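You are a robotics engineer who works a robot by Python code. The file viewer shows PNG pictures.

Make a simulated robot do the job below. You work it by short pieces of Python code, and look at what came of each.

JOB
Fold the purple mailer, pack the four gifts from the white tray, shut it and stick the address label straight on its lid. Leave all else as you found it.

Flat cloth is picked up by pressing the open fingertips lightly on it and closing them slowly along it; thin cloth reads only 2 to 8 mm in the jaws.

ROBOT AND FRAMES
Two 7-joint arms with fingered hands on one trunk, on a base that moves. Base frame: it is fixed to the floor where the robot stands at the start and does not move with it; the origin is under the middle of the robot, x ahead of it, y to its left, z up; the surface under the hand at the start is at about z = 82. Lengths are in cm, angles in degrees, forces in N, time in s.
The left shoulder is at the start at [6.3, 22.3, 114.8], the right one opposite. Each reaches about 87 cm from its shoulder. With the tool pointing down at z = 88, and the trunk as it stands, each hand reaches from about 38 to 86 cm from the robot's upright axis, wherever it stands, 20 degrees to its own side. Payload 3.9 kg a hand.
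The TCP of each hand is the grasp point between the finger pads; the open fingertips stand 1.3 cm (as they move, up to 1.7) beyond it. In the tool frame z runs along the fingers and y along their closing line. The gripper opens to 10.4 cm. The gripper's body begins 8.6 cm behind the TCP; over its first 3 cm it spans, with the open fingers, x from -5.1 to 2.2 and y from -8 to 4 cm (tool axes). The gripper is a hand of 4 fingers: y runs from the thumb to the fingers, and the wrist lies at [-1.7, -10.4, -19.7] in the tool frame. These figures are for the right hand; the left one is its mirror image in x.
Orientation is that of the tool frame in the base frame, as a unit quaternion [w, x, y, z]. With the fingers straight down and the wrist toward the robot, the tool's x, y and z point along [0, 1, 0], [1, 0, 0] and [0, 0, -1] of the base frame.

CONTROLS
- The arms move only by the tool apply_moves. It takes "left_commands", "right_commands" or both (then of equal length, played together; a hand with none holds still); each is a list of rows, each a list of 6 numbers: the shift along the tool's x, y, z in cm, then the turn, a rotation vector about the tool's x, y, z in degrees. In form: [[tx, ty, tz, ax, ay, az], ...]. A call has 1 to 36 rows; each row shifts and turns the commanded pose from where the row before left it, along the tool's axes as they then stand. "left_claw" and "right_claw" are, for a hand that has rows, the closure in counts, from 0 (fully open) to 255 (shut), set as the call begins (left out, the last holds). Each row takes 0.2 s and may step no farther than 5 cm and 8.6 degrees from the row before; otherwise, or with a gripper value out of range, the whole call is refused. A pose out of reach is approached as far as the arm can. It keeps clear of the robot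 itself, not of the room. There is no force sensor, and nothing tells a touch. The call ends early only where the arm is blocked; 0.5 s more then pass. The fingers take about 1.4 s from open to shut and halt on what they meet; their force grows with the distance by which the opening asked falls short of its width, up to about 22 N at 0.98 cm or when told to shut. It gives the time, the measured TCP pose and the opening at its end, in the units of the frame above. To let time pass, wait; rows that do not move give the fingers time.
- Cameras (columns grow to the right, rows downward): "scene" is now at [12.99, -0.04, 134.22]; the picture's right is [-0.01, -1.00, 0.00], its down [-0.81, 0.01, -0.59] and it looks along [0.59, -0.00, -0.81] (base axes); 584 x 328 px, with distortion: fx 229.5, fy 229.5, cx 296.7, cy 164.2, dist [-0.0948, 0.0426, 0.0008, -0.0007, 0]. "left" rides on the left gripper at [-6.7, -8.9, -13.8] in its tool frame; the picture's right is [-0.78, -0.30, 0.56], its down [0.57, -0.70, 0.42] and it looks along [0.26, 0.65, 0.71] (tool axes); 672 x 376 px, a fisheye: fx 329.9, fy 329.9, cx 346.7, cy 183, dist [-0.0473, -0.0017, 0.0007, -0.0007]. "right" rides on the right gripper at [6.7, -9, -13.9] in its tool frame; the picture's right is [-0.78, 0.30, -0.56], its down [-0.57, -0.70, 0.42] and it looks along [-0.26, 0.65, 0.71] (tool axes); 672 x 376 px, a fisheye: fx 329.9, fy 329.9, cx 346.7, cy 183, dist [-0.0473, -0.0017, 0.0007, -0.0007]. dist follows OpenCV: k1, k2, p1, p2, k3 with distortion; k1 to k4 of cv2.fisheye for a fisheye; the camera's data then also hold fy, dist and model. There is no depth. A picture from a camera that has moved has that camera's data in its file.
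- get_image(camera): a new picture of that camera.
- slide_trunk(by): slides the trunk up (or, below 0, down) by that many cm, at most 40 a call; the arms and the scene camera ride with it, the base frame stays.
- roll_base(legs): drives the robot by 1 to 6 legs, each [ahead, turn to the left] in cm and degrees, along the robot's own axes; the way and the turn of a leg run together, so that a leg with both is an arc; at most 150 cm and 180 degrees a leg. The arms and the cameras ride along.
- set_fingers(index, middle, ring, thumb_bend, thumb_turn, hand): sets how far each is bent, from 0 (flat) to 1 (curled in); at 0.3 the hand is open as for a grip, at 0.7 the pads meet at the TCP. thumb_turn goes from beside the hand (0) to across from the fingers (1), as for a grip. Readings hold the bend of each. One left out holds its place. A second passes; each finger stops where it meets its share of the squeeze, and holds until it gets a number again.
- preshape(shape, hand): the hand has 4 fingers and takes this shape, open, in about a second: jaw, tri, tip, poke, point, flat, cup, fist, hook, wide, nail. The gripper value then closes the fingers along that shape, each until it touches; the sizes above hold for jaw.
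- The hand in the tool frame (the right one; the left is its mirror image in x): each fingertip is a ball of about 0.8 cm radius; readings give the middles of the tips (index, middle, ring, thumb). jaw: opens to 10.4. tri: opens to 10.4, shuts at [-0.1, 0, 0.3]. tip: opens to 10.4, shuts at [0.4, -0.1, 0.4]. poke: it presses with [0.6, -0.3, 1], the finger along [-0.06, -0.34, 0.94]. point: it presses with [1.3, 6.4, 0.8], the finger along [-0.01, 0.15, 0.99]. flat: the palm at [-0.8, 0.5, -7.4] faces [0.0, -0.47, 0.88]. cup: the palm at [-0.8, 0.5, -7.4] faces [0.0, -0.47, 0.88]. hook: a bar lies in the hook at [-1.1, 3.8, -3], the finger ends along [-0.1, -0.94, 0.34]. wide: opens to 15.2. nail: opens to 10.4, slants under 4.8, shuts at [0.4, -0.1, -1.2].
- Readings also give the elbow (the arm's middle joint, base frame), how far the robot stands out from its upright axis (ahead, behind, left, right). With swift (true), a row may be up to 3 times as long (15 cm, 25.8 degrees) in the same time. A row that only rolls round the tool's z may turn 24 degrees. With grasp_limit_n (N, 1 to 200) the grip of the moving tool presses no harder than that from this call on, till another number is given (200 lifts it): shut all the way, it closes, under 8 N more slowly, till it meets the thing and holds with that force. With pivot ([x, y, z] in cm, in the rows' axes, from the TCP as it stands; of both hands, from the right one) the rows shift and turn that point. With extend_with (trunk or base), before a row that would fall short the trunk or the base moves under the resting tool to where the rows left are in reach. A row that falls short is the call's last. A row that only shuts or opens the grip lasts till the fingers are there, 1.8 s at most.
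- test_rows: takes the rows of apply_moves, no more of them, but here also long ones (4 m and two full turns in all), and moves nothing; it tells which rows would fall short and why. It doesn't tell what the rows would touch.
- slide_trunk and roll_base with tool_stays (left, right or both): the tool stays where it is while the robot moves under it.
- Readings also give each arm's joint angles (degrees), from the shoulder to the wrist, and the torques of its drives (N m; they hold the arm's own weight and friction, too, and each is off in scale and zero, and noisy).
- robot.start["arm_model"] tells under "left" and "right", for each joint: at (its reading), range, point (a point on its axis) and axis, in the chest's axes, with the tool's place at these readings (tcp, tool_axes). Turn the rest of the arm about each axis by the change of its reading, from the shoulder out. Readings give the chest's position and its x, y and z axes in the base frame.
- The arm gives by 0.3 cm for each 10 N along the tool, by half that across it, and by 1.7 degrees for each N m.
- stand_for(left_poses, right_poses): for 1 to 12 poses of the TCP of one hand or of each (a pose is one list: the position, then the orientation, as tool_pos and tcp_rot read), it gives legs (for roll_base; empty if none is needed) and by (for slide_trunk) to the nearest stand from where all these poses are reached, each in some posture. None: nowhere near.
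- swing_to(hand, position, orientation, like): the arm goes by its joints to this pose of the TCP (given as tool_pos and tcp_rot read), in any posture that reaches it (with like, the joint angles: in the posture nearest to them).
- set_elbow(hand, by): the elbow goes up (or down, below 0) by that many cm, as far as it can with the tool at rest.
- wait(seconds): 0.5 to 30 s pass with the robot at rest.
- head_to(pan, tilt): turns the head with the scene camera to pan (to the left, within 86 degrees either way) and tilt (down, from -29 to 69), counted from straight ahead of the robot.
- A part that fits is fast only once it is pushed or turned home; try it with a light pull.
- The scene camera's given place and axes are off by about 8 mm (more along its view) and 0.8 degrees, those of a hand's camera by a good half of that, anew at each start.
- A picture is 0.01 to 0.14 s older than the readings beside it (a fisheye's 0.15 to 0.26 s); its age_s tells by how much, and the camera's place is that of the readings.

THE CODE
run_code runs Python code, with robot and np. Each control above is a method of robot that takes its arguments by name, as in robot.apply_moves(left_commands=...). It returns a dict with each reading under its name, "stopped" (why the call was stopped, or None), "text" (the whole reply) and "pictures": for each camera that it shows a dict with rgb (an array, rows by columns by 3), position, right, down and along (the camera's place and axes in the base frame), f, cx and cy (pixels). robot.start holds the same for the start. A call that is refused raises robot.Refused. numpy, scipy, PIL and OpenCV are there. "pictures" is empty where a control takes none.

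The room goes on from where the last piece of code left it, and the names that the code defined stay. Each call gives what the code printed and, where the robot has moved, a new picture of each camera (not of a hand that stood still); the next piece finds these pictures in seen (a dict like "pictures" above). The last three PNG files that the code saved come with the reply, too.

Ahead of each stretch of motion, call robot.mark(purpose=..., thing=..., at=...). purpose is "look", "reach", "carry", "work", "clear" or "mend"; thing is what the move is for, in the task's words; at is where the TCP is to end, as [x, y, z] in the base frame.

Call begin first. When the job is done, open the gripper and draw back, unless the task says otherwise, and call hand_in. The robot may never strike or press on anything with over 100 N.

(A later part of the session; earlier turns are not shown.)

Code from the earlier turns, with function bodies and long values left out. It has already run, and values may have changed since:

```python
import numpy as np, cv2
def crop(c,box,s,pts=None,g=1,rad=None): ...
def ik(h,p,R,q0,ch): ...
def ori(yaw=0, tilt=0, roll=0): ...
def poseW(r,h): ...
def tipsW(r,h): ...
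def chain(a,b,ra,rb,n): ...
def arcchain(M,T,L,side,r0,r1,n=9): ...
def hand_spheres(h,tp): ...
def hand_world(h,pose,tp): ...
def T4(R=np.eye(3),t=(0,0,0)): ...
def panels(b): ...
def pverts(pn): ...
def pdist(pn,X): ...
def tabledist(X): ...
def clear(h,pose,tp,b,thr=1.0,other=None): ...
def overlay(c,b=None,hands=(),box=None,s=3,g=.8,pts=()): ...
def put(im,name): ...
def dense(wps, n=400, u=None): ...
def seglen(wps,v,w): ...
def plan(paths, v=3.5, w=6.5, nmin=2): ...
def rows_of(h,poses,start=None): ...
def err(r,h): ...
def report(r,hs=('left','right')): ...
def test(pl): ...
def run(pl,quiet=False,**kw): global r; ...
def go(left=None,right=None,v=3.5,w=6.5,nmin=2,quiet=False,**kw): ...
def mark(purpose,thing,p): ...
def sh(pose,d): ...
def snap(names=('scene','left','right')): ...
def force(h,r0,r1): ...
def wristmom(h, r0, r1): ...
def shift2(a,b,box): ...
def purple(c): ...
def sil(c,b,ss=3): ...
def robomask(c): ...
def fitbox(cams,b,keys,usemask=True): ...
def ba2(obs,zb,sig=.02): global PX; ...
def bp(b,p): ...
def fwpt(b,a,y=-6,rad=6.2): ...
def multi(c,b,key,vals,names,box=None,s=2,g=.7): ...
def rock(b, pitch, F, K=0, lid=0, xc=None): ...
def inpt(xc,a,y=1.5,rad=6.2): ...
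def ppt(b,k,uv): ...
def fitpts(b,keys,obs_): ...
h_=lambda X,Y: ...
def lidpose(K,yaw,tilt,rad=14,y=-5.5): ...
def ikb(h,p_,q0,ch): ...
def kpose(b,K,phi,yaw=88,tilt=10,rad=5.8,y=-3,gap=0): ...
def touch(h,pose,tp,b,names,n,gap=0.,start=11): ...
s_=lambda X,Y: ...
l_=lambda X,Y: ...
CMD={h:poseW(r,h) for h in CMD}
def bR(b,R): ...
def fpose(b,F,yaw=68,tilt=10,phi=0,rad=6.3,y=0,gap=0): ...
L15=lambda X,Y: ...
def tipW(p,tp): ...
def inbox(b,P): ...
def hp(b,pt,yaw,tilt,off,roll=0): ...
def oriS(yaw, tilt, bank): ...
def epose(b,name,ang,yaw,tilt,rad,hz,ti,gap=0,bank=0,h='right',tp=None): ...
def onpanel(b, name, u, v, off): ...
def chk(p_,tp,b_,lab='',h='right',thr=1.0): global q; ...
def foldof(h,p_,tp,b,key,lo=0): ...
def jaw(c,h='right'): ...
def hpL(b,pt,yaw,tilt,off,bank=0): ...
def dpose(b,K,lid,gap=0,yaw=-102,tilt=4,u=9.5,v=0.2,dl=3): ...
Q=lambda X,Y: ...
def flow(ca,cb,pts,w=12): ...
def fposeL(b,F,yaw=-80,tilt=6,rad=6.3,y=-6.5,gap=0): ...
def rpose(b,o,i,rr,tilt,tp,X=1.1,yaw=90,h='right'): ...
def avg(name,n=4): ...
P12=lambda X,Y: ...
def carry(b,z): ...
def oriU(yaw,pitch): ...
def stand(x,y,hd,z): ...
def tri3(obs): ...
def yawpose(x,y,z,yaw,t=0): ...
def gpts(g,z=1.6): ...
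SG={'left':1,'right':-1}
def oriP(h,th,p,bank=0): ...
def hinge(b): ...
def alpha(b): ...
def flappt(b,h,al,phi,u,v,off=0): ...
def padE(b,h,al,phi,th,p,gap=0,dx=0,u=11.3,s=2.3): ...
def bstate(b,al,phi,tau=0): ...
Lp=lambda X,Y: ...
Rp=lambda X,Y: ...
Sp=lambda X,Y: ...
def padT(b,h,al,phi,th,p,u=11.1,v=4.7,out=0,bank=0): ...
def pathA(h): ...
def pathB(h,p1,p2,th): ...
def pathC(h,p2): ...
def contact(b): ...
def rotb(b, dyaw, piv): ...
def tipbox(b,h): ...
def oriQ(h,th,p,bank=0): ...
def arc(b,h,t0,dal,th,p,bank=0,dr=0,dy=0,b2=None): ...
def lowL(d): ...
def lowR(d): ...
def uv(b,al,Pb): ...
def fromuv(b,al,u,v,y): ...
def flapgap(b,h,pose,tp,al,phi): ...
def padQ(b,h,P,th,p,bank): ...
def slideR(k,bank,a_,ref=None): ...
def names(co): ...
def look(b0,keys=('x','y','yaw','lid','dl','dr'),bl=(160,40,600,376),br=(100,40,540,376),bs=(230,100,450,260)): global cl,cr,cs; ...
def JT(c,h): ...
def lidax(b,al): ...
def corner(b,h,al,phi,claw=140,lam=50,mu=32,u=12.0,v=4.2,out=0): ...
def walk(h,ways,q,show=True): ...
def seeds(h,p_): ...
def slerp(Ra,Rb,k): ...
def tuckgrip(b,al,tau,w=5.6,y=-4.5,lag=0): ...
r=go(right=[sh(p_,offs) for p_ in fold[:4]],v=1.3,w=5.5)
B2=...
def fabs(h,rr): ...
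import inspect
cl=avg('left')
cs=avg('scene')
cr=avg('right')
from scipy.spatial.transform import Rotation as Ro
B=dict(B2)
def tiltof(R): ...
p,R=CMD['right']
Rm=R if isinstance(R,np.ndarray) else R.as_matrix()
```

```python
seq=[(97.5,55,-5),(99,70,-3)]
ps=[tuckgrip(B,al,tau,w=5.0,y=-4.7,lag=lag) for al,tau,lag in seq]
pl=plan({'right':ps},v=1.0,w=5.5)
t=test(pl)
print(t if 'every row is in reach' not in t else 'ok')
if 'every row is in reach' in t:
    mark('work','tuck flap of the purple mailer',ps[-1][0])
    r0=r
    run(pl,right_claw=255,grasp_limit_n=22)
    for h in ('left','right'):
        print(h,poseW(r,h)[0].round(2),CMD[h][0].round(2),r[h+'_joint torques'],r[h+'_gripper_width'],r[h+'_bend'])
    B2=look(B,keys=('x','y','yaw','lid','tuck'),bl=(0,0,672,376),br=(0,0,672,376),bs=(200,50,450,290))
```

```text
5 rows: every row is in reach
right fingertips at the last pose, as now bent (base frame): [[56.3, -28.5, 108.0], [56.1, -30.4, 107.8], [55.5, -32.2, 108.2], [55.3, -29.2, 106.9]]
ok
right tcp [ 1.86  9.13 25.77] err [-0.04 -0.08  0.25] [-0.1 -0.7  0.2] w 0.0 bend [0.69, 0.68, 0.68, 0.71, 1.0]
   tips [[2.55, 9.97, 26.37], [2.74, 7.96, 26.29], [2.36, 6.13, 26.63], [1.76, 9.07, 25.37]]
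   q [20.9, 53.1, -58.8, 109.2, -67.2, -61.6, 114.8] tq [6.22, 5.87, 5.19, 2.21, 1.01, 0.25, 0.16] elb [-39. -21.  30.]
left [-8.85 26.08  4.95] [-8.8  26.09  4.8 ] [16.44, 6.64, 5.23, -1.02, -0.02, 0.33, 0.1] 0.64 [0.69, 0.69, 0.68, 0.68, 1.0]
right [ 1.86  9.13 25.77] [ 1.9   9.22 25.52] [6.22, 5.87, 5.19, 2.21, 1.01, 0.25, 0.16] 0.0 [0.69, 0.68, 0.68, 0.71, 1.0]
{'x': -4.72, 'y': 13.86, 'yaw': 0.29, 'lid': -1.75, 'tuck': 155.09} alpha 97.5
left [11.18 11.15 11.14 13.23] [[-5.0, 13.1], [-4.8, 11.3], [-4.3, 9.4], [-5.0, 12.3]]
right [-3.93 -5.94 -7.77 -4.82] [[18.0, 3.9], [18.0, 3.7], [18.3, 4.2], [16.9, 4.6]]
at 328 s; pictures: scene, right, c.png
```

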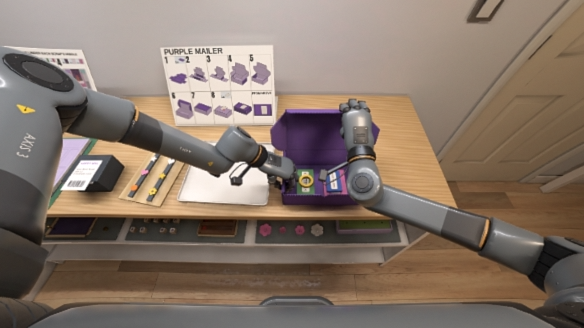

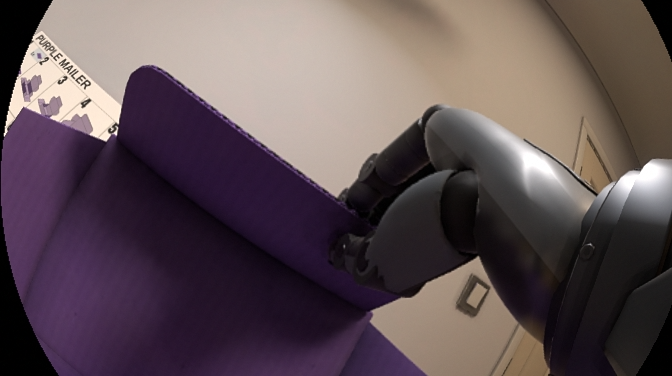

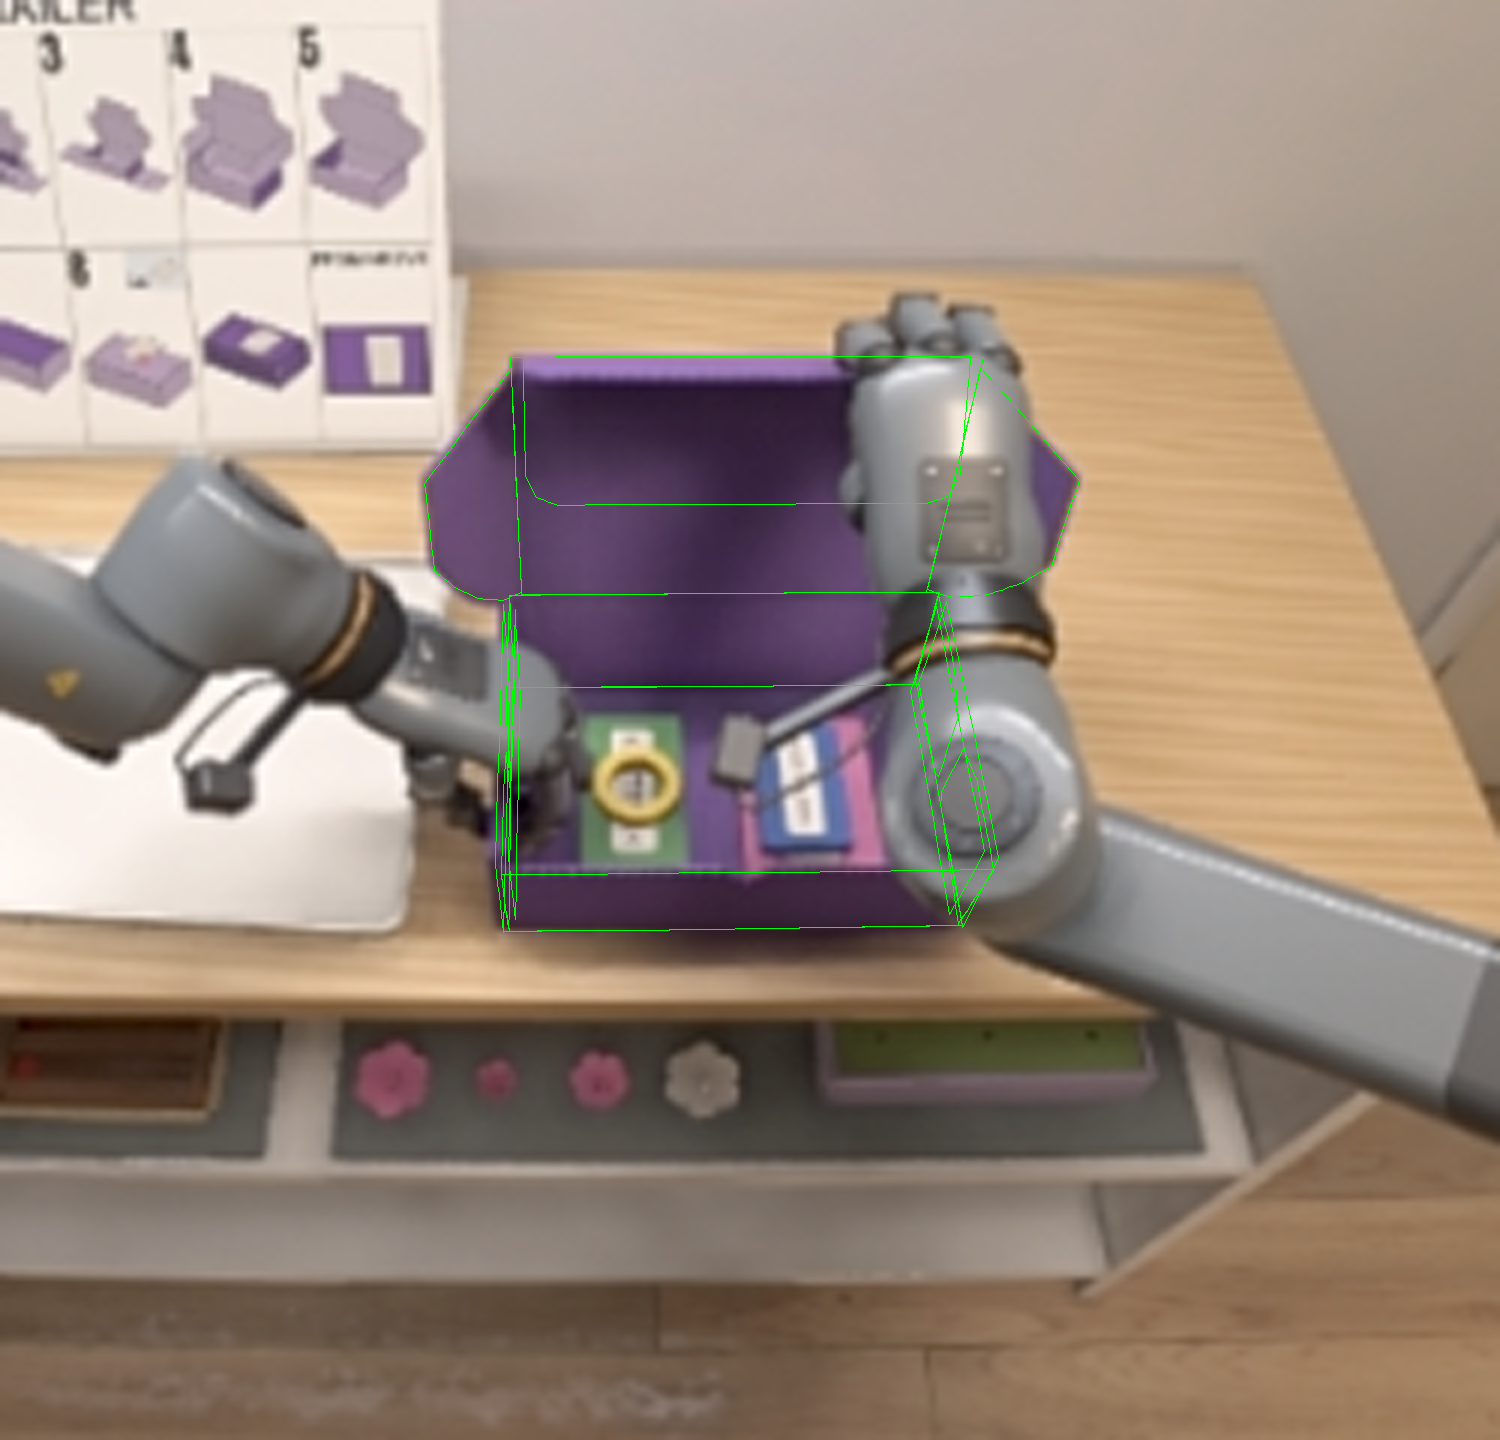

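```python
B=dict(B2); B['tuck']=64
seq=[(102,84,2),(105,99,8),(108,113,17)]
ps=[tuckgrip(B,al,tau,w=4.8,y=-4.7,lag=lag) for al,tau,lag in seq]
print([ (p.round(2),round(tiltof(R))) for p,R in ps])
pl=plan({'right':ps},v=1.2,w=5.5)
t=test(pl)
if 'every row is in reach' in t:
    mark('work','tuck flap of the purple mailer',ps[-1][0])
    run(pl)
    for h in ('left','right'):
        print(h,poseW(r,h)[0].round(2),CMD[h][0].round(2),r[h+'_joint torques'],r[h+'_gripper_width'],r[h+'_bend'])
    B['tuck']=108; B['lid']=-12
    B2=look(B,keys=('x','y','yaw','lid','tuck'),bl=(0,0,672,376),br=(0,0,672,376),bs=(200,50,450,290))
```

```text
[(array([ 2.71,  9.2 , 24.43]), 70), (array([ 3.28,  9.2 , 23.26]), 76), (array([ 4.04,  9.2 , 22.11]), 78)]
5 rows: every row is in reach
right fingertips at the last pose, as now bent (base frame): [[58.2, -28.8, 104.6], [57.9, -30.7, 104.6], [57.2, -32.5, 104.8], [57.4, -29.6, 103.4]]
right tcp [ 3.8   9.16 22.36] err [-0.24 -0.05  0.25] [-0.2 -0.2  0.1] w 0.0 bend [0.7, 0.68, 0.69, 0.7, 1.0]
   tips [[4.24, 9.81, 23.05], [4.54, 7.98, 23.07], [4.09, 6.16, 23.1], [3.85, 9.1, 21.73]]
   q [24.1, 45.7, -62.5, 89.5, -87.2, -68.5, 133.5] tq [7.36, 6.39, 5.78, 3.18, 1.05, 0.39, 0.07] elb [-37. -18.  28.]
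left [-8.89 26.12  4.88] [-8.8  26.09  4.8 ] [16.39, 7.11, 5.27, -1.73, 0.06, 0.23, 0.09] 0.64 [0.69, 0.69, 0.68, 0.68, 1.0]
right [ 3.8   9.16 22.36] [ 4.04  9.2  22.11] [7.36, 6.39, 5.78, 3.18, 1.05, 0.39, 0.07] 0.0 [0.7, 0.68, 0.69, 0.7, 1.0]
{'x': -4.7, 'y': 13.85, 'yaw': 0.13, 'lid': -12.06, 'tuck': 108.32} alpha 107.8
left [11.21 11.18 11.18 13.26] [[-7.4, 12.1], [-6.9, 10.3], [-6.1, 8.5], [-7.3, 11.3]]
right [-4.06 -5.89 -7.71 -4.77] [[14.4, 4.5], [14.5, 4.2], [14.4, 4.6], [13.0, 4.4]]
at 330 s; pictures: scene, right, c.png
```

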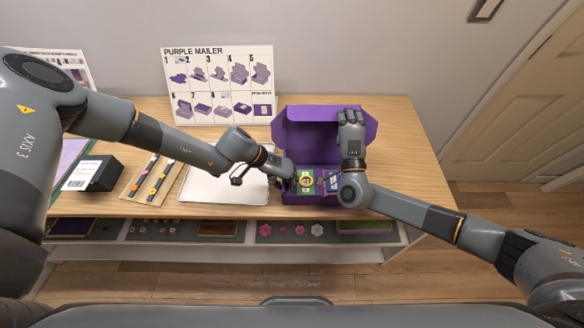

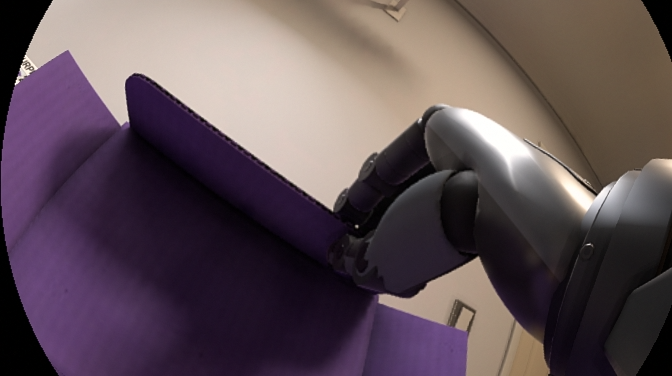

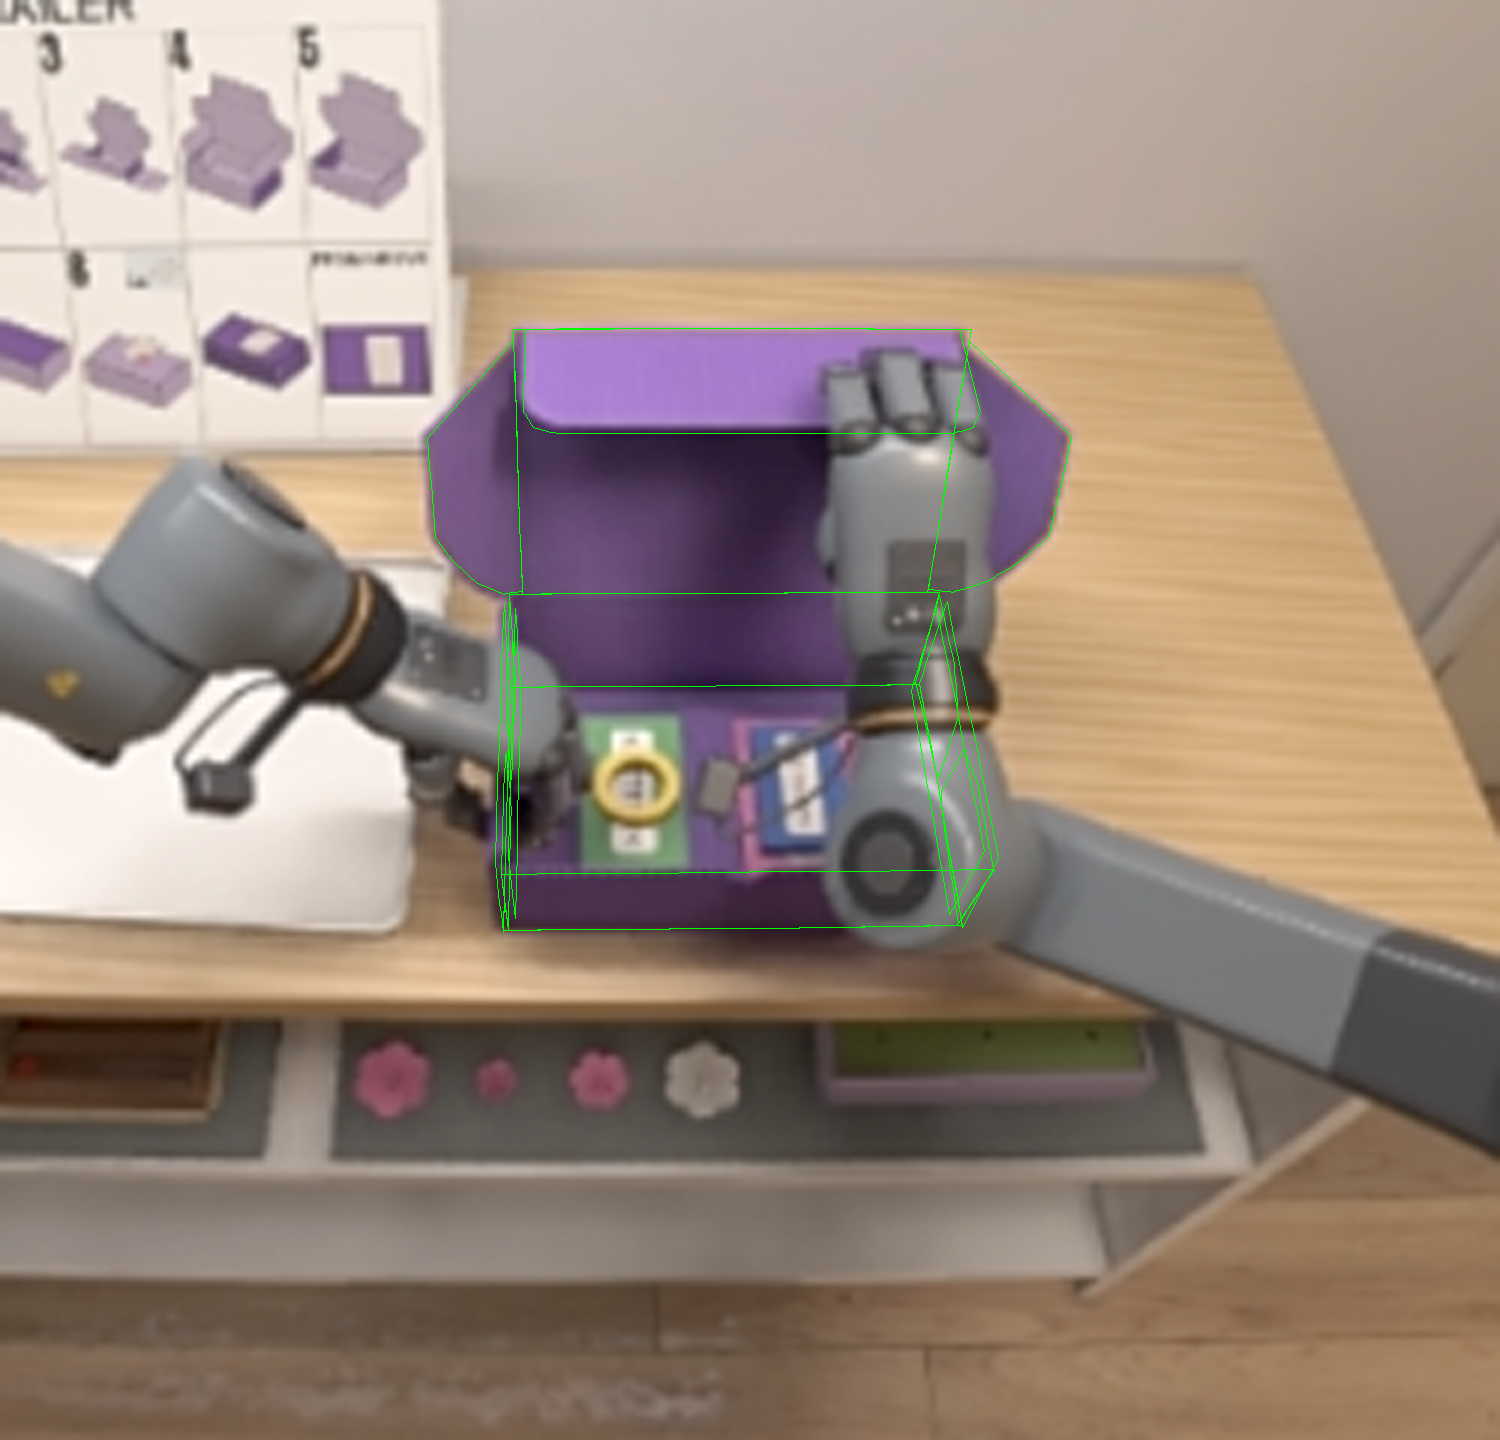

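```python
B=dict(B2)
Br=bstate(B,90,55,56)
print(Br)
P=panels(Br)
print(type(P), list(P.keys()) if isinstance(P,dict) else len(P))
for k in ('dl','dr','tuck','lid'):
    print(k, inbox(Br,np.array(P[k])).round(1).tolist())
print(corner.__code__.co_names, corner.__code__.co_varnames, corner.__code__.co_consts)
for al,phi,out in [(90,55,3),(90,55,0),(90,75,0),(90,96,0),(60,96,0),(38,96,0),(24,92,0)]:
    b=bstate(B,al,phi,56)
    for h in ('right',):
        p,R=corner(B,h,al,phi,out=out)
        T=inbox(B,tipW((p,R),JT(140,h)))
        print(al,phi,out,h,'tcp',inbox(B,p).round(1),'z',R[:,2].round(2),'y',R[:,1].round(2),'tips',T.round(1).tolist(),'uv',np.array(uv(B,al,T)).round(1).tolist())
print(JT(140,'right').round(2),JT(0,'right').round(2))
```

```text
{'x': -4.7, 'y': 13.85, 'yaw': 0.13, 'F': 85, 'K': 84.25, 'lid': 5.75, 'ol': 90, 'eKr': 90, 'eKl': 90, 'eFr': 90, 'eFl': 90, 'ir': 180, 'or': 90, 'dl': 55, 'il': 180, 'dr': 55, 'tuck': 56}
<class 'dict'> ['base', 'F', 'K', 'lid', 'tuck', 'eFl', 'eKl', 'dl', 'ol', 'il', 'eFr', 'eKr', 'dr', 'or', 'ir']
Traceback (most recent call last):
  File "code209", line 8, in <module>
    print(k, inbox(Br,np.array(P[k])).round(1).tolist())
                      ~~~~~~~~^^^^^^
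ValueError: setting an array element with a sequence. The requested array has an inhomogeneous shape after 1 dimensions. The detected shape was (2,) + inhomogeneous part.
at 330 s; pictures: none, as the robot has not moved
```

```python
print(P['dr'])
for al,phi,out in [(90,55,3),(90,55,0),(90,75,0),(90,96,0),(60,96,0),(38,96,0),(24,92,0)]:
    for h in ('right',):
        p,R=corner(B,h,al,phi,out=out)
        T=inbox(B,tipW((p,R),JT(140,h)))
        print(al,phi,out,h,'tcp',inbox(B,p).round(1),'z',R[:,2].round(2),'y',R[:,1].round(2),'tips',T.round(1).tolist(),'uv',np.array(uv(B,al,T)).round(1).tolist())
print(JT(140,'right').round(2),JT(0,'right').round(2))
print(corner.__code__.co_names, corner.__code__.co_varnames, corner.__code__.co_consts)
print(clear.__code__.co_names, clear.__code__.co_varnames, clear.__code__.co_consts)
```

```text
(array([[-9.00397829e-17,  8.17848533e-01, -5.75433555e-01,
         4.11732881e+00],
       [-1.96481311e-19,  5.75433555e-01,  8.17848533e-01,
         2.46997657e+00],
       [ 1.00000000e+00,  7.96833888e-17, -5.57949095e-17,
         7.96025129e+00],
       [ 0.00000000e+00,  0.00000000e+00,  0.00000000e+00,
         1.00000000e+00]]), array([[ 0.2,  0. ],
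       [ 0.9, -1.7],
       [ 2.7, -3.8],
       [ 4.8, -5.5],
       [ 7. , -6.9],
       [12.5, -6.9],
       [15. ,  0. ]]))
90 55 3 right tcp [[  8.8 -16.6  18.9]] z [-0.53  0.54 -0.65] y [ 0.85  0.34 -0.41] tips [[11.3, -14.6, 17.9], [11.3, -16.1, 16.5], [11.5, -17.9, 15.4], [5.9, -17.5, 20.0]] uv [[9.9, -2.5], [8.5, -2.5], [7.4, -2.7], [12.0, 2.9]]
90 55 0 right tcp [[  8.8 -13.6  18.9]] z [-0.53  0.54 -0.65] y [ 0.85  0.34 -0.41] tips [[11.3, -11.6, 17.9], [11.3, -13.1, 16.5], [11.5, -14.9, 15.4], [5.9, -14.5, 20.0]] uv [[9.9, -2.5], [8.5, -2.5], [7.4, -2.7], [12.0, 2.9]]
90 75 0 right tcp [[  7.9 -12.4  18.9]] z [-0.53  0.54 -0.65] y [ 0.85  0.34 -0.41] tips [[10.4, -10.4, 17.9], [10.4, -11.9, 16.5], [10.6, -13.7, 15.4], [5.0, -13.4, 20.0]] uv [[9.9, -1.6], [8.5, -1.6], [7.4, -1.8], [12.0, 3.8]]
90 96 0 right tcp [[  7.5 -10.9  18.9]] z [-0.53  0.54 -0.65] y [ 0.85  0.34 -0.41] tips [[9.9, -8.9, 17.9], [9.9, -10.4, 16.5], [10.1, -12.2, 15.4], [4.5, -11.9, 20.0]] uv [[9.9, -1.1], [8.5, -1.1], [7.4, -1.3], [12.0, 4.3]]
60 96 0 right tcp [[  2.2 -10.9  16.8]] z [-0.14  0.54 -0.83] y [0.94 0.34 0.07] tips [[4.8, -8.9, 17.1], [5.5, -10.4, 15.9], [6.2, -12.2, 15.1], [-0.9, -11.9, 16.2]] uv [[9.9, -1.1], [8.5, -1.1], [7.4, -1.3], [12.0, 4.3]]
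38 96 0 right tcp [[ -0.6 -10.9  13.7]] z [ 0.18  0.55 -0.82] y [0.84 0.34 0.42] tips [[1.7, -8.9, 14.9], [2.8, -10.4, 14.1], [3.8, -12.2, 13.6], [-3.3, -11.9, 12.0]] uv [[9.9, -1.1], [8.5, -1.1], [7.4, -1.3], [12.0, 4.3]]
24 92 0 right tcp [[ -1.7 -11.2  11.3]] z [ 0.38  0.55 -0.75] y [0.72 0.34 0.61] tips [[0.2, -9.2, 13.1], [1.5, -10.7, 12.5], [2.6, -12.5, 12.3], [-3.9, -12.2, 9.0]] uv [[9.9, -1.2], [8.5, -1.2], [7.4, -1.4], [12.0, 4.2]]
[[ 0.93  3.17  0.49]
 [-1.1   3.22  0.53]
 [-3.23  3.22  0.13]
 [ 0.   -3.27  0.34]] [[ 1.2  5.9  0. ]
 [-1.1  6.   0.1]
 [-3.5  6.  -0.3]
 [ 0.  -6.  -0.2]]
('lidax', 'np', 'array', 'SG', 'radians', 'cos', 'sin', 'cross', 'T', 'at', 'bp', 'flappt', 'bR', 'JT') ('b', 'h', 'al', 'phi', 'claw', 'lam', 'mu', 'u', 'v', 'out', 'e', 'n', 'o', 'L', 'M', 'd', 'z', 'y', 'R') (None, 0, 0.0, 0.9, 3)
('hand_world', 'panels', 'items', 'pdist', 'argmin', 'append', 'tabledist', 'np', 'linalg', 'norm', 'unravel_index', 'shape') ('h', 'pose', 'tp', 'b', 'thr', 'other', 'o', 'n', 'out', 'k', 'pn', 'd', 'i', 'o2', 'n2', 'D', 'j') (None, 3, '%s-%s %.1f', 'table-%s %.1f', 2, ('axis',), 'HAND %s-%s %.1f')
at 330 s; pictures: none, as the robot has not moved
```

```python
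Br=bstate(B,90,55,56)
def shz(pose,d): return (pose[0]+pose[1]@np.array(d,float),pose[1])
def shb(pose,d,b=None): 
    return (pose[0]+bR(b or B)@np.array(d,float),pose[1])
g1=tuckgrip(B,100,88,w=5.2,y=-4.9,lag=6); g2=tuckgrip(B,92,62,w=6.5,y=-5.5,lag=-2); g3=tuckgrip(B,90,56,w=10.0,y=-8.5,lag=6)
aR=corner(B,'right',90,55,out=3); aL=corner(B,'left',90,55,out=3)
def mixR(R0_,R1_,t):
    rv=Ro.from_matrix(R0_.T@R1_).as_rotvec()
    return R0_@Ro.from_rotvec(rv*t).as_matrix()
bpt=lambda v: bp(B,np.array(v,float))
pR=[(bpt([1.5,-14.5,30.5]),mixR(g3[1],aR[1],0.3)),(bpt([6.0,-19.5,28]),mixR(g3[1],aR[1],0.68)),(bpt([8.8,-19.5,23]),mixR(g3[1],aR[1],0.93)),aR]
cL=CMD['left']
pL=[(bpt([-4,12.4,11.5]),cL[1]),(bpt([-2.5,18.5,17]),mixR(cL[1],aL[1],0.3)),(bpt([4.5,22,20.5]),mixR(cL[1],aL[1],0.8)),aL]
def along(p0,ps,n=5):
    out=[]
    for p1 in ps:
        for t in np.linspace(0,1,n+1)[1:]:
            out.append((p0[0]*(1-t)+p1[0]*t,mixR(p0[1],p1[1],t)))
        p0=p1
    return out
for q in along(g2,[g3]+pR,3): print('R',inbox(B,q[0]).round(1),clear('right',q,JT(140,'right'),Br,thr=1.2))
for q in along(cL,pL,3): print('L',inbox(B,q[0]).round(1),clear('left',q,JT(140,'left'),Br,thr=1.2))
print(np.degrees(np.linalg.norm(Ro.from_matrix(g3[1].T@aR[1]).as_rotvec())),np.degrees(np.linalg.norm(Ro.from_matrix(cL[1].T@aL[1]).as_rotvec())))
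pl=plan({'right':[g1,g2,g3]+pR,'left':[cL,cL,cL]+pL},v=3.0,w=7.5)
t=test(pl)
```

```text
R [[ 2.6 -6.5 27.3]] []
R [[ 1.6 -7.5 28.1]] []
R [[ 0.5 -8.5 28.9]] []
R [[  0.8 -10.5  29.4]] []
R [[  1.2 -12.5  30. ]] []
R [[  1.5 -14.5  30.5]] []
R [[  3.  -16.2  29.7]] []
R [[  4.5 -17.8  28.8]] []
R [[  6.  -19.5  28. ]] []
R [[  6.9 -19.5  26.3]] []
R [[  7.9 -19.5  24.7]] []
R [[  8.8 -19.5  23. ]] []
R [[  8.8 -18.5  21.6]] []
R [[  8.8 -17.6  20.2]] []
R [[  8.8 -16.6  18.9]] []
L [[-4.  12.3  7. ]] []
L [[-4.  12.3  9.3]] []
L [[-4.  12.4 11.5]] []
L [[-3.5 14.4 13.3]] ['dl-palm 1.0']
L [[-3.  16.5 15.2]] ['dl-ring -0.0']
L [[-2.5 18.5 17. ]] ['dl-ring -0.8']
L [[-0.2 19.7 18.2]] ['dl-index -0.3']
L [[ 2.2 20.8 19.3]] []
L [[ 4.5 22.  20.5]] []
L [[ 5.9 20.2 20. ]] []
L [[ 7.4 18.4 19.4]] []
L [[ 8.8 16.6 18.9]] []
89.66108418576232 90.18086407860534
22 rows: every row is in reach
left fingertips at the last pose, as now bent (base frame): [[61.8, -9.7, 100.8], [62.1, -8.3, 99.6], [62.5, -6.8, 98.5], [60.3, -8.1, 101.1]]
right fingertips at the last pose, as now bent (base frame): [[56.1, -40.4, 100.6], [55.8, -41.6, 99.2], [55.7, -43.3, 98.3], [54.8, -41.3, 100.7]]
at 330 s; pictures: scene
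```

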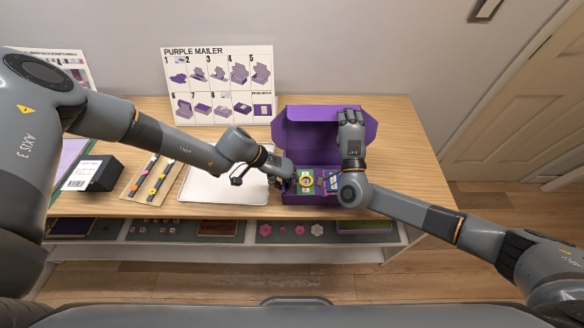

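```python
pL=[(bpt([-4.6,12.5,11.3]),cL[1]),(bpt([-5,20.5,16.5]),mixR(cL[1],aL[1],0.22)),(bpt([2.5,24,21]),mixR(cL[1],aL[1],0.68)),(bpt([8,21,21.5]),mixR(cL[1],aL[1],0.95)),aL]
bad=0
for q in along(cL,pL,4):
    c=clear('left',q,JT(140,'left'),Br,thr=1.3)
    if c: print('L',inbox(B,q[0]).round(1),c); bad+=1
if not bad:
    pl=plan({'right':[g1,g2]},v=1.6,w=6.5)
    t=test(pl)
    if 'every row is in reach' in t:
        mark('clear','tuck flap of the purple mailer',g2[0])
        run(pl,right_claw=140,quiet=True)
        pl=plan({'right':[g3]+pR,'left':pL},v=3.0,w=7.5)
        t=test(pl)
        if 'every row is in reach' in t:
            mark('reach','dust flaps of the purple mailer',aR[0])
            run(pl,left_claw=140,right_claw=140)
            B2=look(Br,keys=('x','y','yaw','lid','tuck','dl','dr'),bl=(0,0,672,376),br=(0,0,672,376),bs=(200,50,450,290))
```

```text
6 rows: every row is in reach
right fingertips at the last pose, as now bent (base frame): [[53.1, -28.9, 108.9], [53.0, -30.7, 108.8], [52.3, -32.5, 108.9], [52.2, -29.5, 107.7]]
18 rows: every row is in reach
left fingertips at the last pose, as now bent (base frame): [[61.8, -9.7, 100.8], [62.1, -8.3, 99.6], [62.5, -6.7, 98.5], [60.3, -8.1, 101.1]]
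right fingertips at the last pose, as now bent (base frame): [[58.3, -39.7, 99.7], [57.9, -41.3, 98.4], [57.8, -43.2, 97.3], [52.4, -41.7, 101.8]]
right tcp [ 4.04 -2.87 18.56] err [-0.12 -0.12 -0.31] [ 0.   0.  -0.1] w 4.64 bend [0.51, 0.52, 0.52, 0.53, 1.0]
   tips [[6.46, -0.82, 17.61], [6.37, -2.4, 16.33], [6.65, -4.29, 15.28], [1.17, -3.83, 19.65]]
   q [52.6, 58.8, -50.8, 67.9, 115.8, -71.6, 9.6] tq [17.69, 11.02, 10.31, 1.9, 0.06, 0.47, 0.08] elb [-29. -20.  41.]
left tcp [ 4.06 30.51 18.76] err [-0.03  0.02 -0.11] [-0.1  0.  -0.3] w 4.68 bend [0.52, 0.53, 0.52, 0.52, 1.0]
   tips [[6.46, 28.42, 17.9], [6.47, 30.11, 16.49], [6.71, 31.89, 15.51], [1.22, 31.45, 19.88]]
   q [93.2, 49.0, -131.6, 71.4, 7.5, 42.0, 157.1] tq [21.29, 7.38, 6.6, -4.59, 0.79, 0.01, -0.04] elb [-22.  57.  53.]
{'x': -5.19, 'y': 14.75, 'yaw': 1.9, 'lid': 0.7, 'tuck': 53.37, 'dl': 56.39, 'dr': 55.93} alpha 95.0
left [13.28 14.96 16.73 16.47] [[10.2, -2.4], [8.8, -2.6], [7.8, -3.0], [11.7, 2.9]]
right [-15.95 -17.53 -19.42 -18.78] [[9.8, -1.5], [8.5, -1.4], [7.5, -1.8], [11.4, 4.1]]
at 336 s; pictures: scene, right, left, c.png
```

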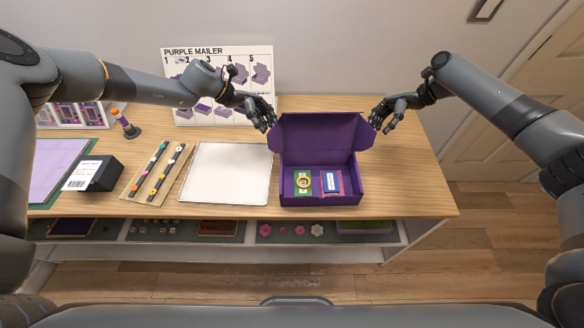

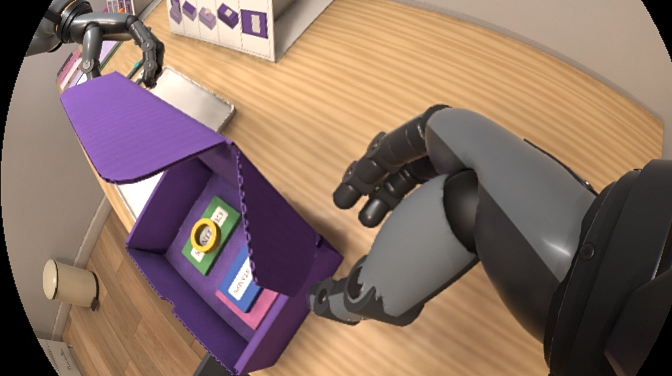

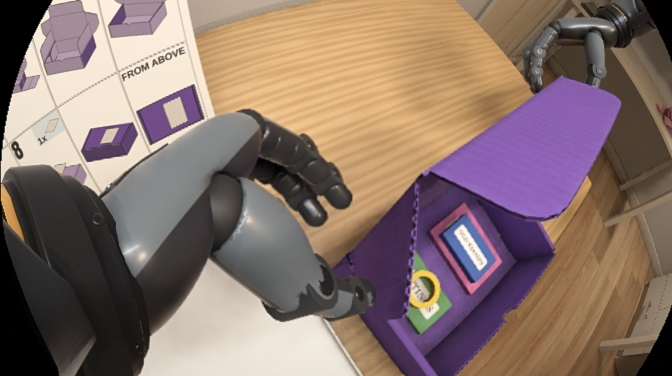

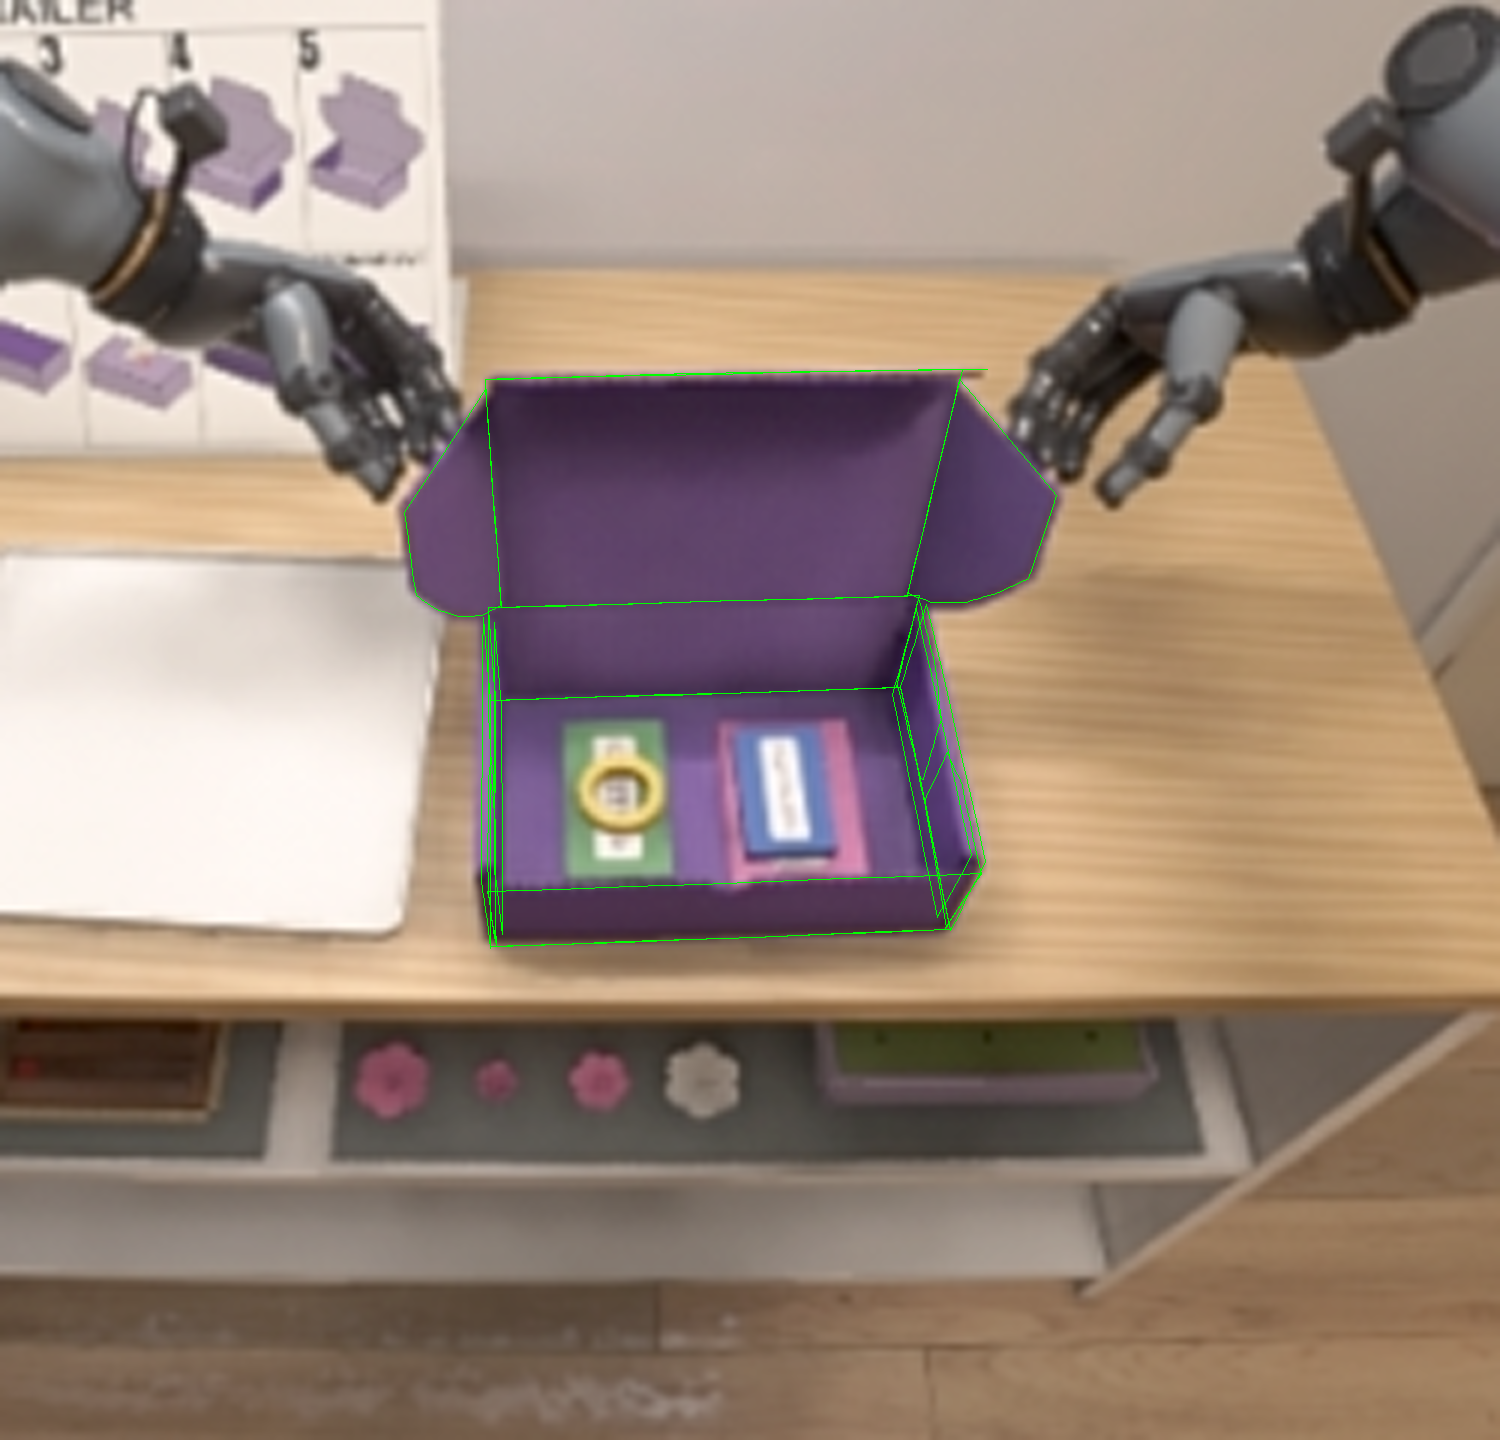

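```python
B=dict(B2)
seq=[(95,56,0.4),(94.5,70,0),(93.5,84,0),(92,97,0)]
ps={h:[corner(B,h,al,phi,out=o) for al,phi,o in seq] for h in SG}
for h in SG:
    for (al,phi,o),q in zip(seq,ps[h]):
        print(h,al,phi,clear(h,q,JT(140,h),bstate(B,al,phi,53),thr=0.6))
pl=plan(ps,v=1.1,w=5)
t=test(pl)
if 'every row is in reach' in t:
    mark('work','dust flaps of the purple mailer',ps['right'][-1][0])
    run(pl)
    B2=look(bstate(B,92,96,53),keys=('x','y','yaw','lid','tuck','dl','dr'),bl=(0,0,672,376),br=(0,0,672,376),bs=(200,50,450,290))
```

```text
left 95 56 ['dl-thumbtip 0.4']
left 94.5 70 ['dl-thumbtip 0.1']
left 93.5 84 ['lid-indextip 0.5', 'dl-thumbtip 0.1']
left 92 97 ['lid-indextip 0.3', 'dl-thumbtip 0.1']
right 95 56 ['dr-thumbtip 0.4']
right 94.5 70 ['dr-thumbtip 0.1']
right 93.5 84 ['lid-indextip 0.5', 'dr-thumbtip 0.1']
right 92 97 ['lid-indextip 0.3', 'dr-thumbtip 0.1']
8 rows: every row is in reach
left fingertips at the last pose, as now bent (base frame): [[60.8, -15.0, 100.0], [61.0, -13.4, 98.7], [61.4, -11.7, 97.6], [56.0, -11.3, 102.2]]
right fingertips at the last pose, as now bent (base frame): [[58.2, -32.7, 99.7], [57.9, -34.2, 98.3], [57.8, -36.1, 97.3], [52.6, -34.8, 101.9]]
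left tcp [ 2.42 26.03 18.94] err [0.12 0.17 0.03] [-0.2  0.  -0.1] w 4.75 bend [0.52, 0.53, 0.52, 0.52, 1.0]
   tips [[4.85, 24.02, 18.0], [4.76, 25.7, 16.59], [4.9, 27.48, 15.6], [-0.58, 26.97, 20.14]]
   q [95.6, 47.1, -131.2, 77.2, 7.4, 36.1, 162.4] tq [20.95, 6.62, 7.73, -4.05, 0.9, 0.21, 0.06] elb [-21.  56.  54.]
right tcp [ 3.2   3.88 18.63] err [ 0.18 -0.29 -0.28] [ 0.3  0.5 -0. ] w 4.65 bend [0.51, 0.52, 0.52, 0.52, 1.0]
   tips [[5.51, 6.01, 17.59], [5.42, 4.43, 16.3], [5.72, 2.55, 15.24], [0.34, 2.65, 19.8]]
   q [54.4, 56.4, -54.1, 74.8, 114.1, -68.5, 17.6] tq [18.03, 7.84, 11.1, 2.09, 0.46, 0.48, 0.08] elb [-28. -19.  41.]
{'x': -5.5, 'y': 14.94, 'yaw': 1.72, 'lid': 3.75, 'tuck': 52.83, 'dl': 96.0, 'dr': 91.03} alpha 92.0
left [ 8.76 10.45 12.22 11.88] [[10.1, -1.5], [8.7, -1.5], [7.7, -1.7], [12.0, 3.9]]
right [ -9.26 -10.84 -12.72 -12.46] [[9.7, -1.6], [8.4, -1.5], [7.3, -1.8], [11.7, 3.7]]
at 338 s; pictures: scene, right, left, c.png
```

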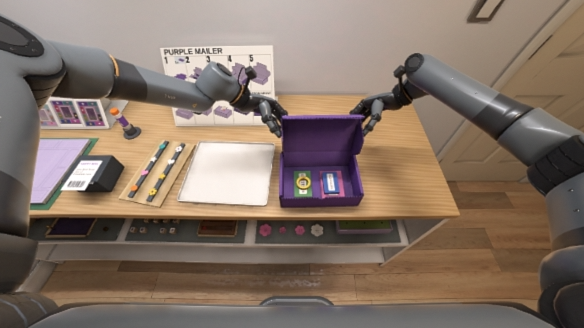

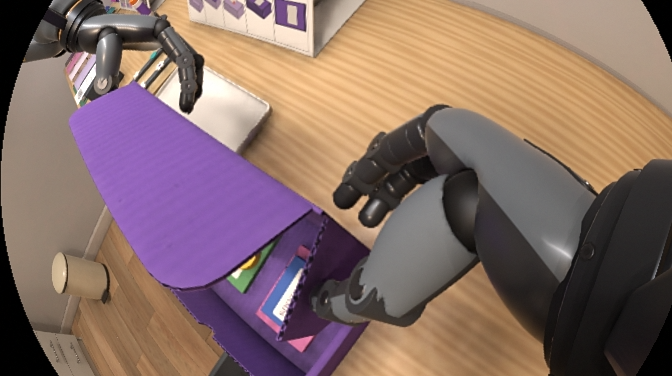

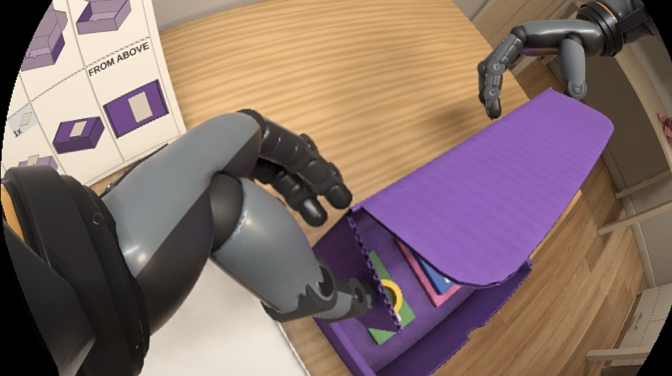

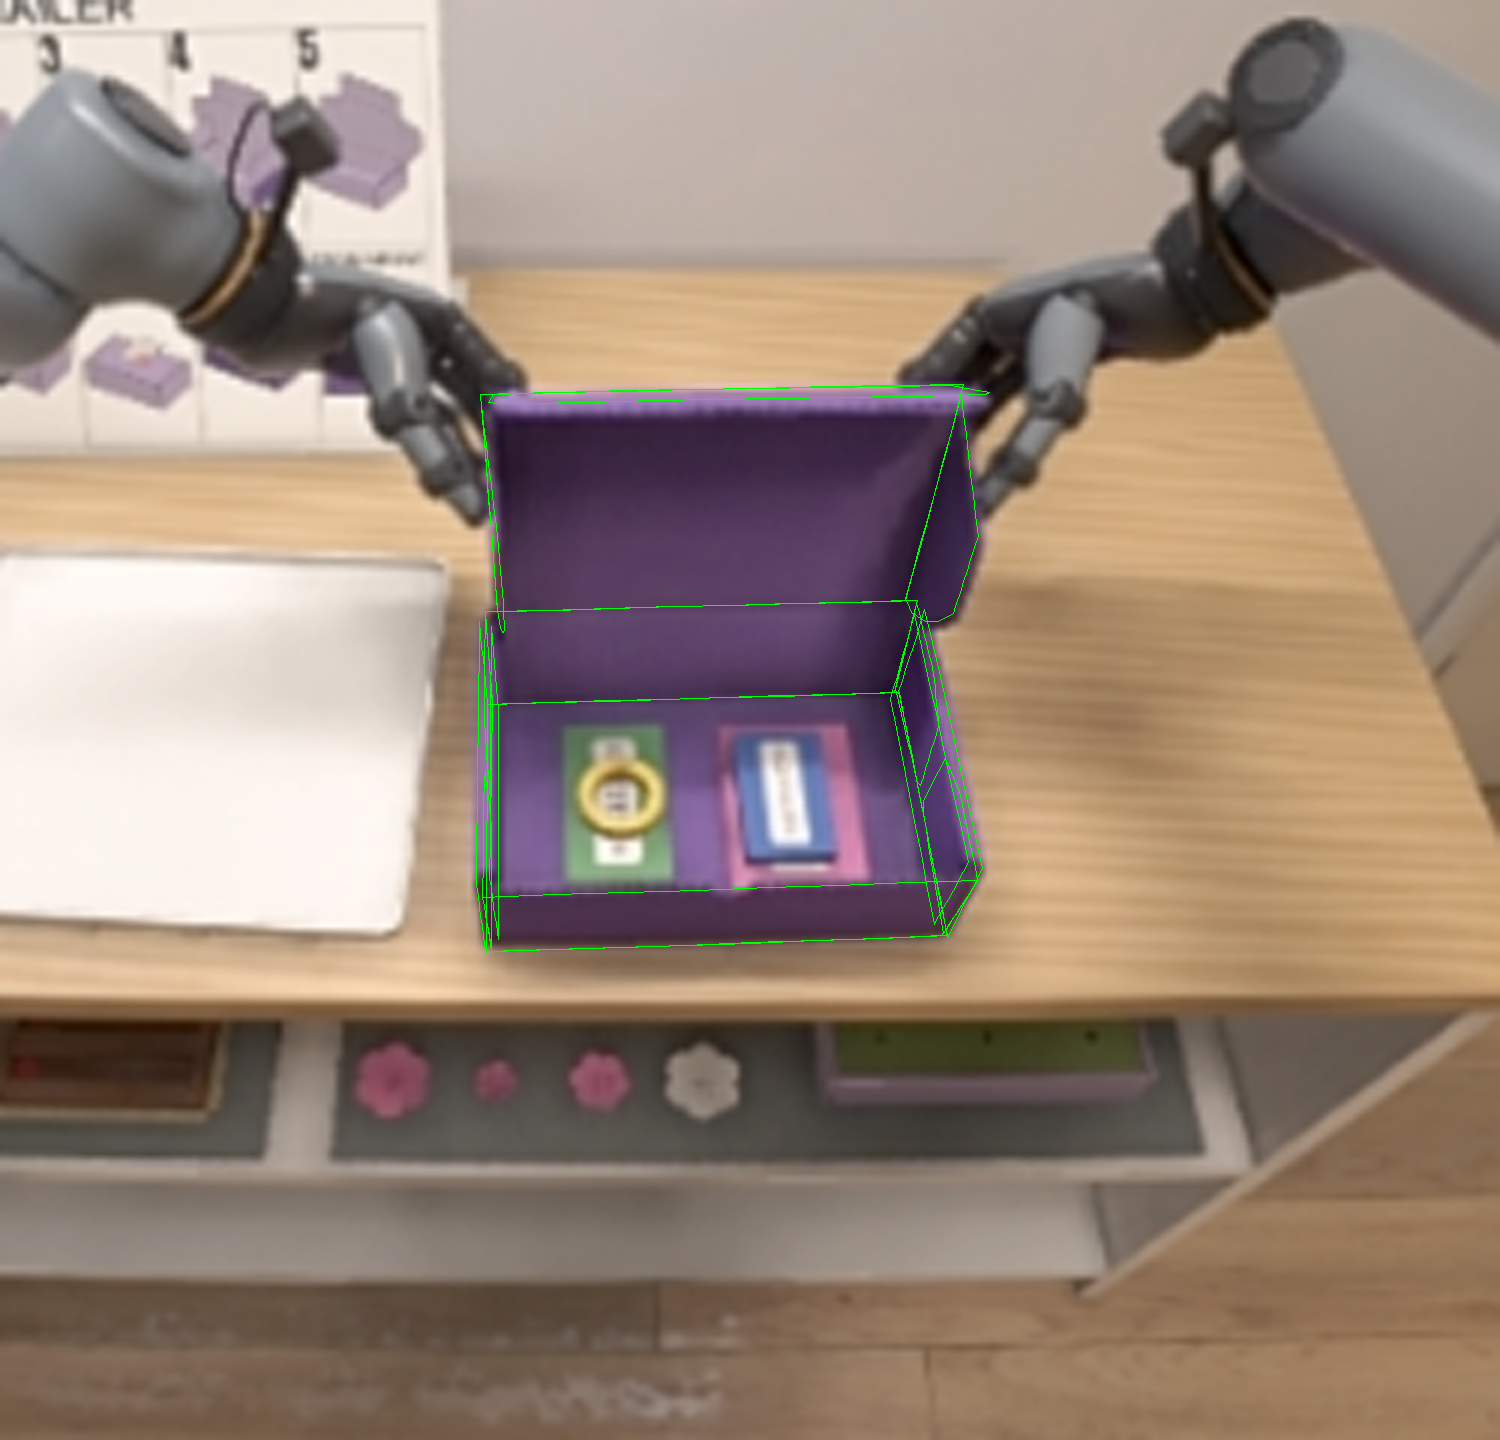

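```python
B=dict(B2)
put(overlay(cl,B,box=(290,150,560,376),s=5),'a.png'); put(overlay(cr,B,box=(140,150,410,376),s=5),'b.png')
```

```text
at 338 s; pictures: a.png, b.png
```

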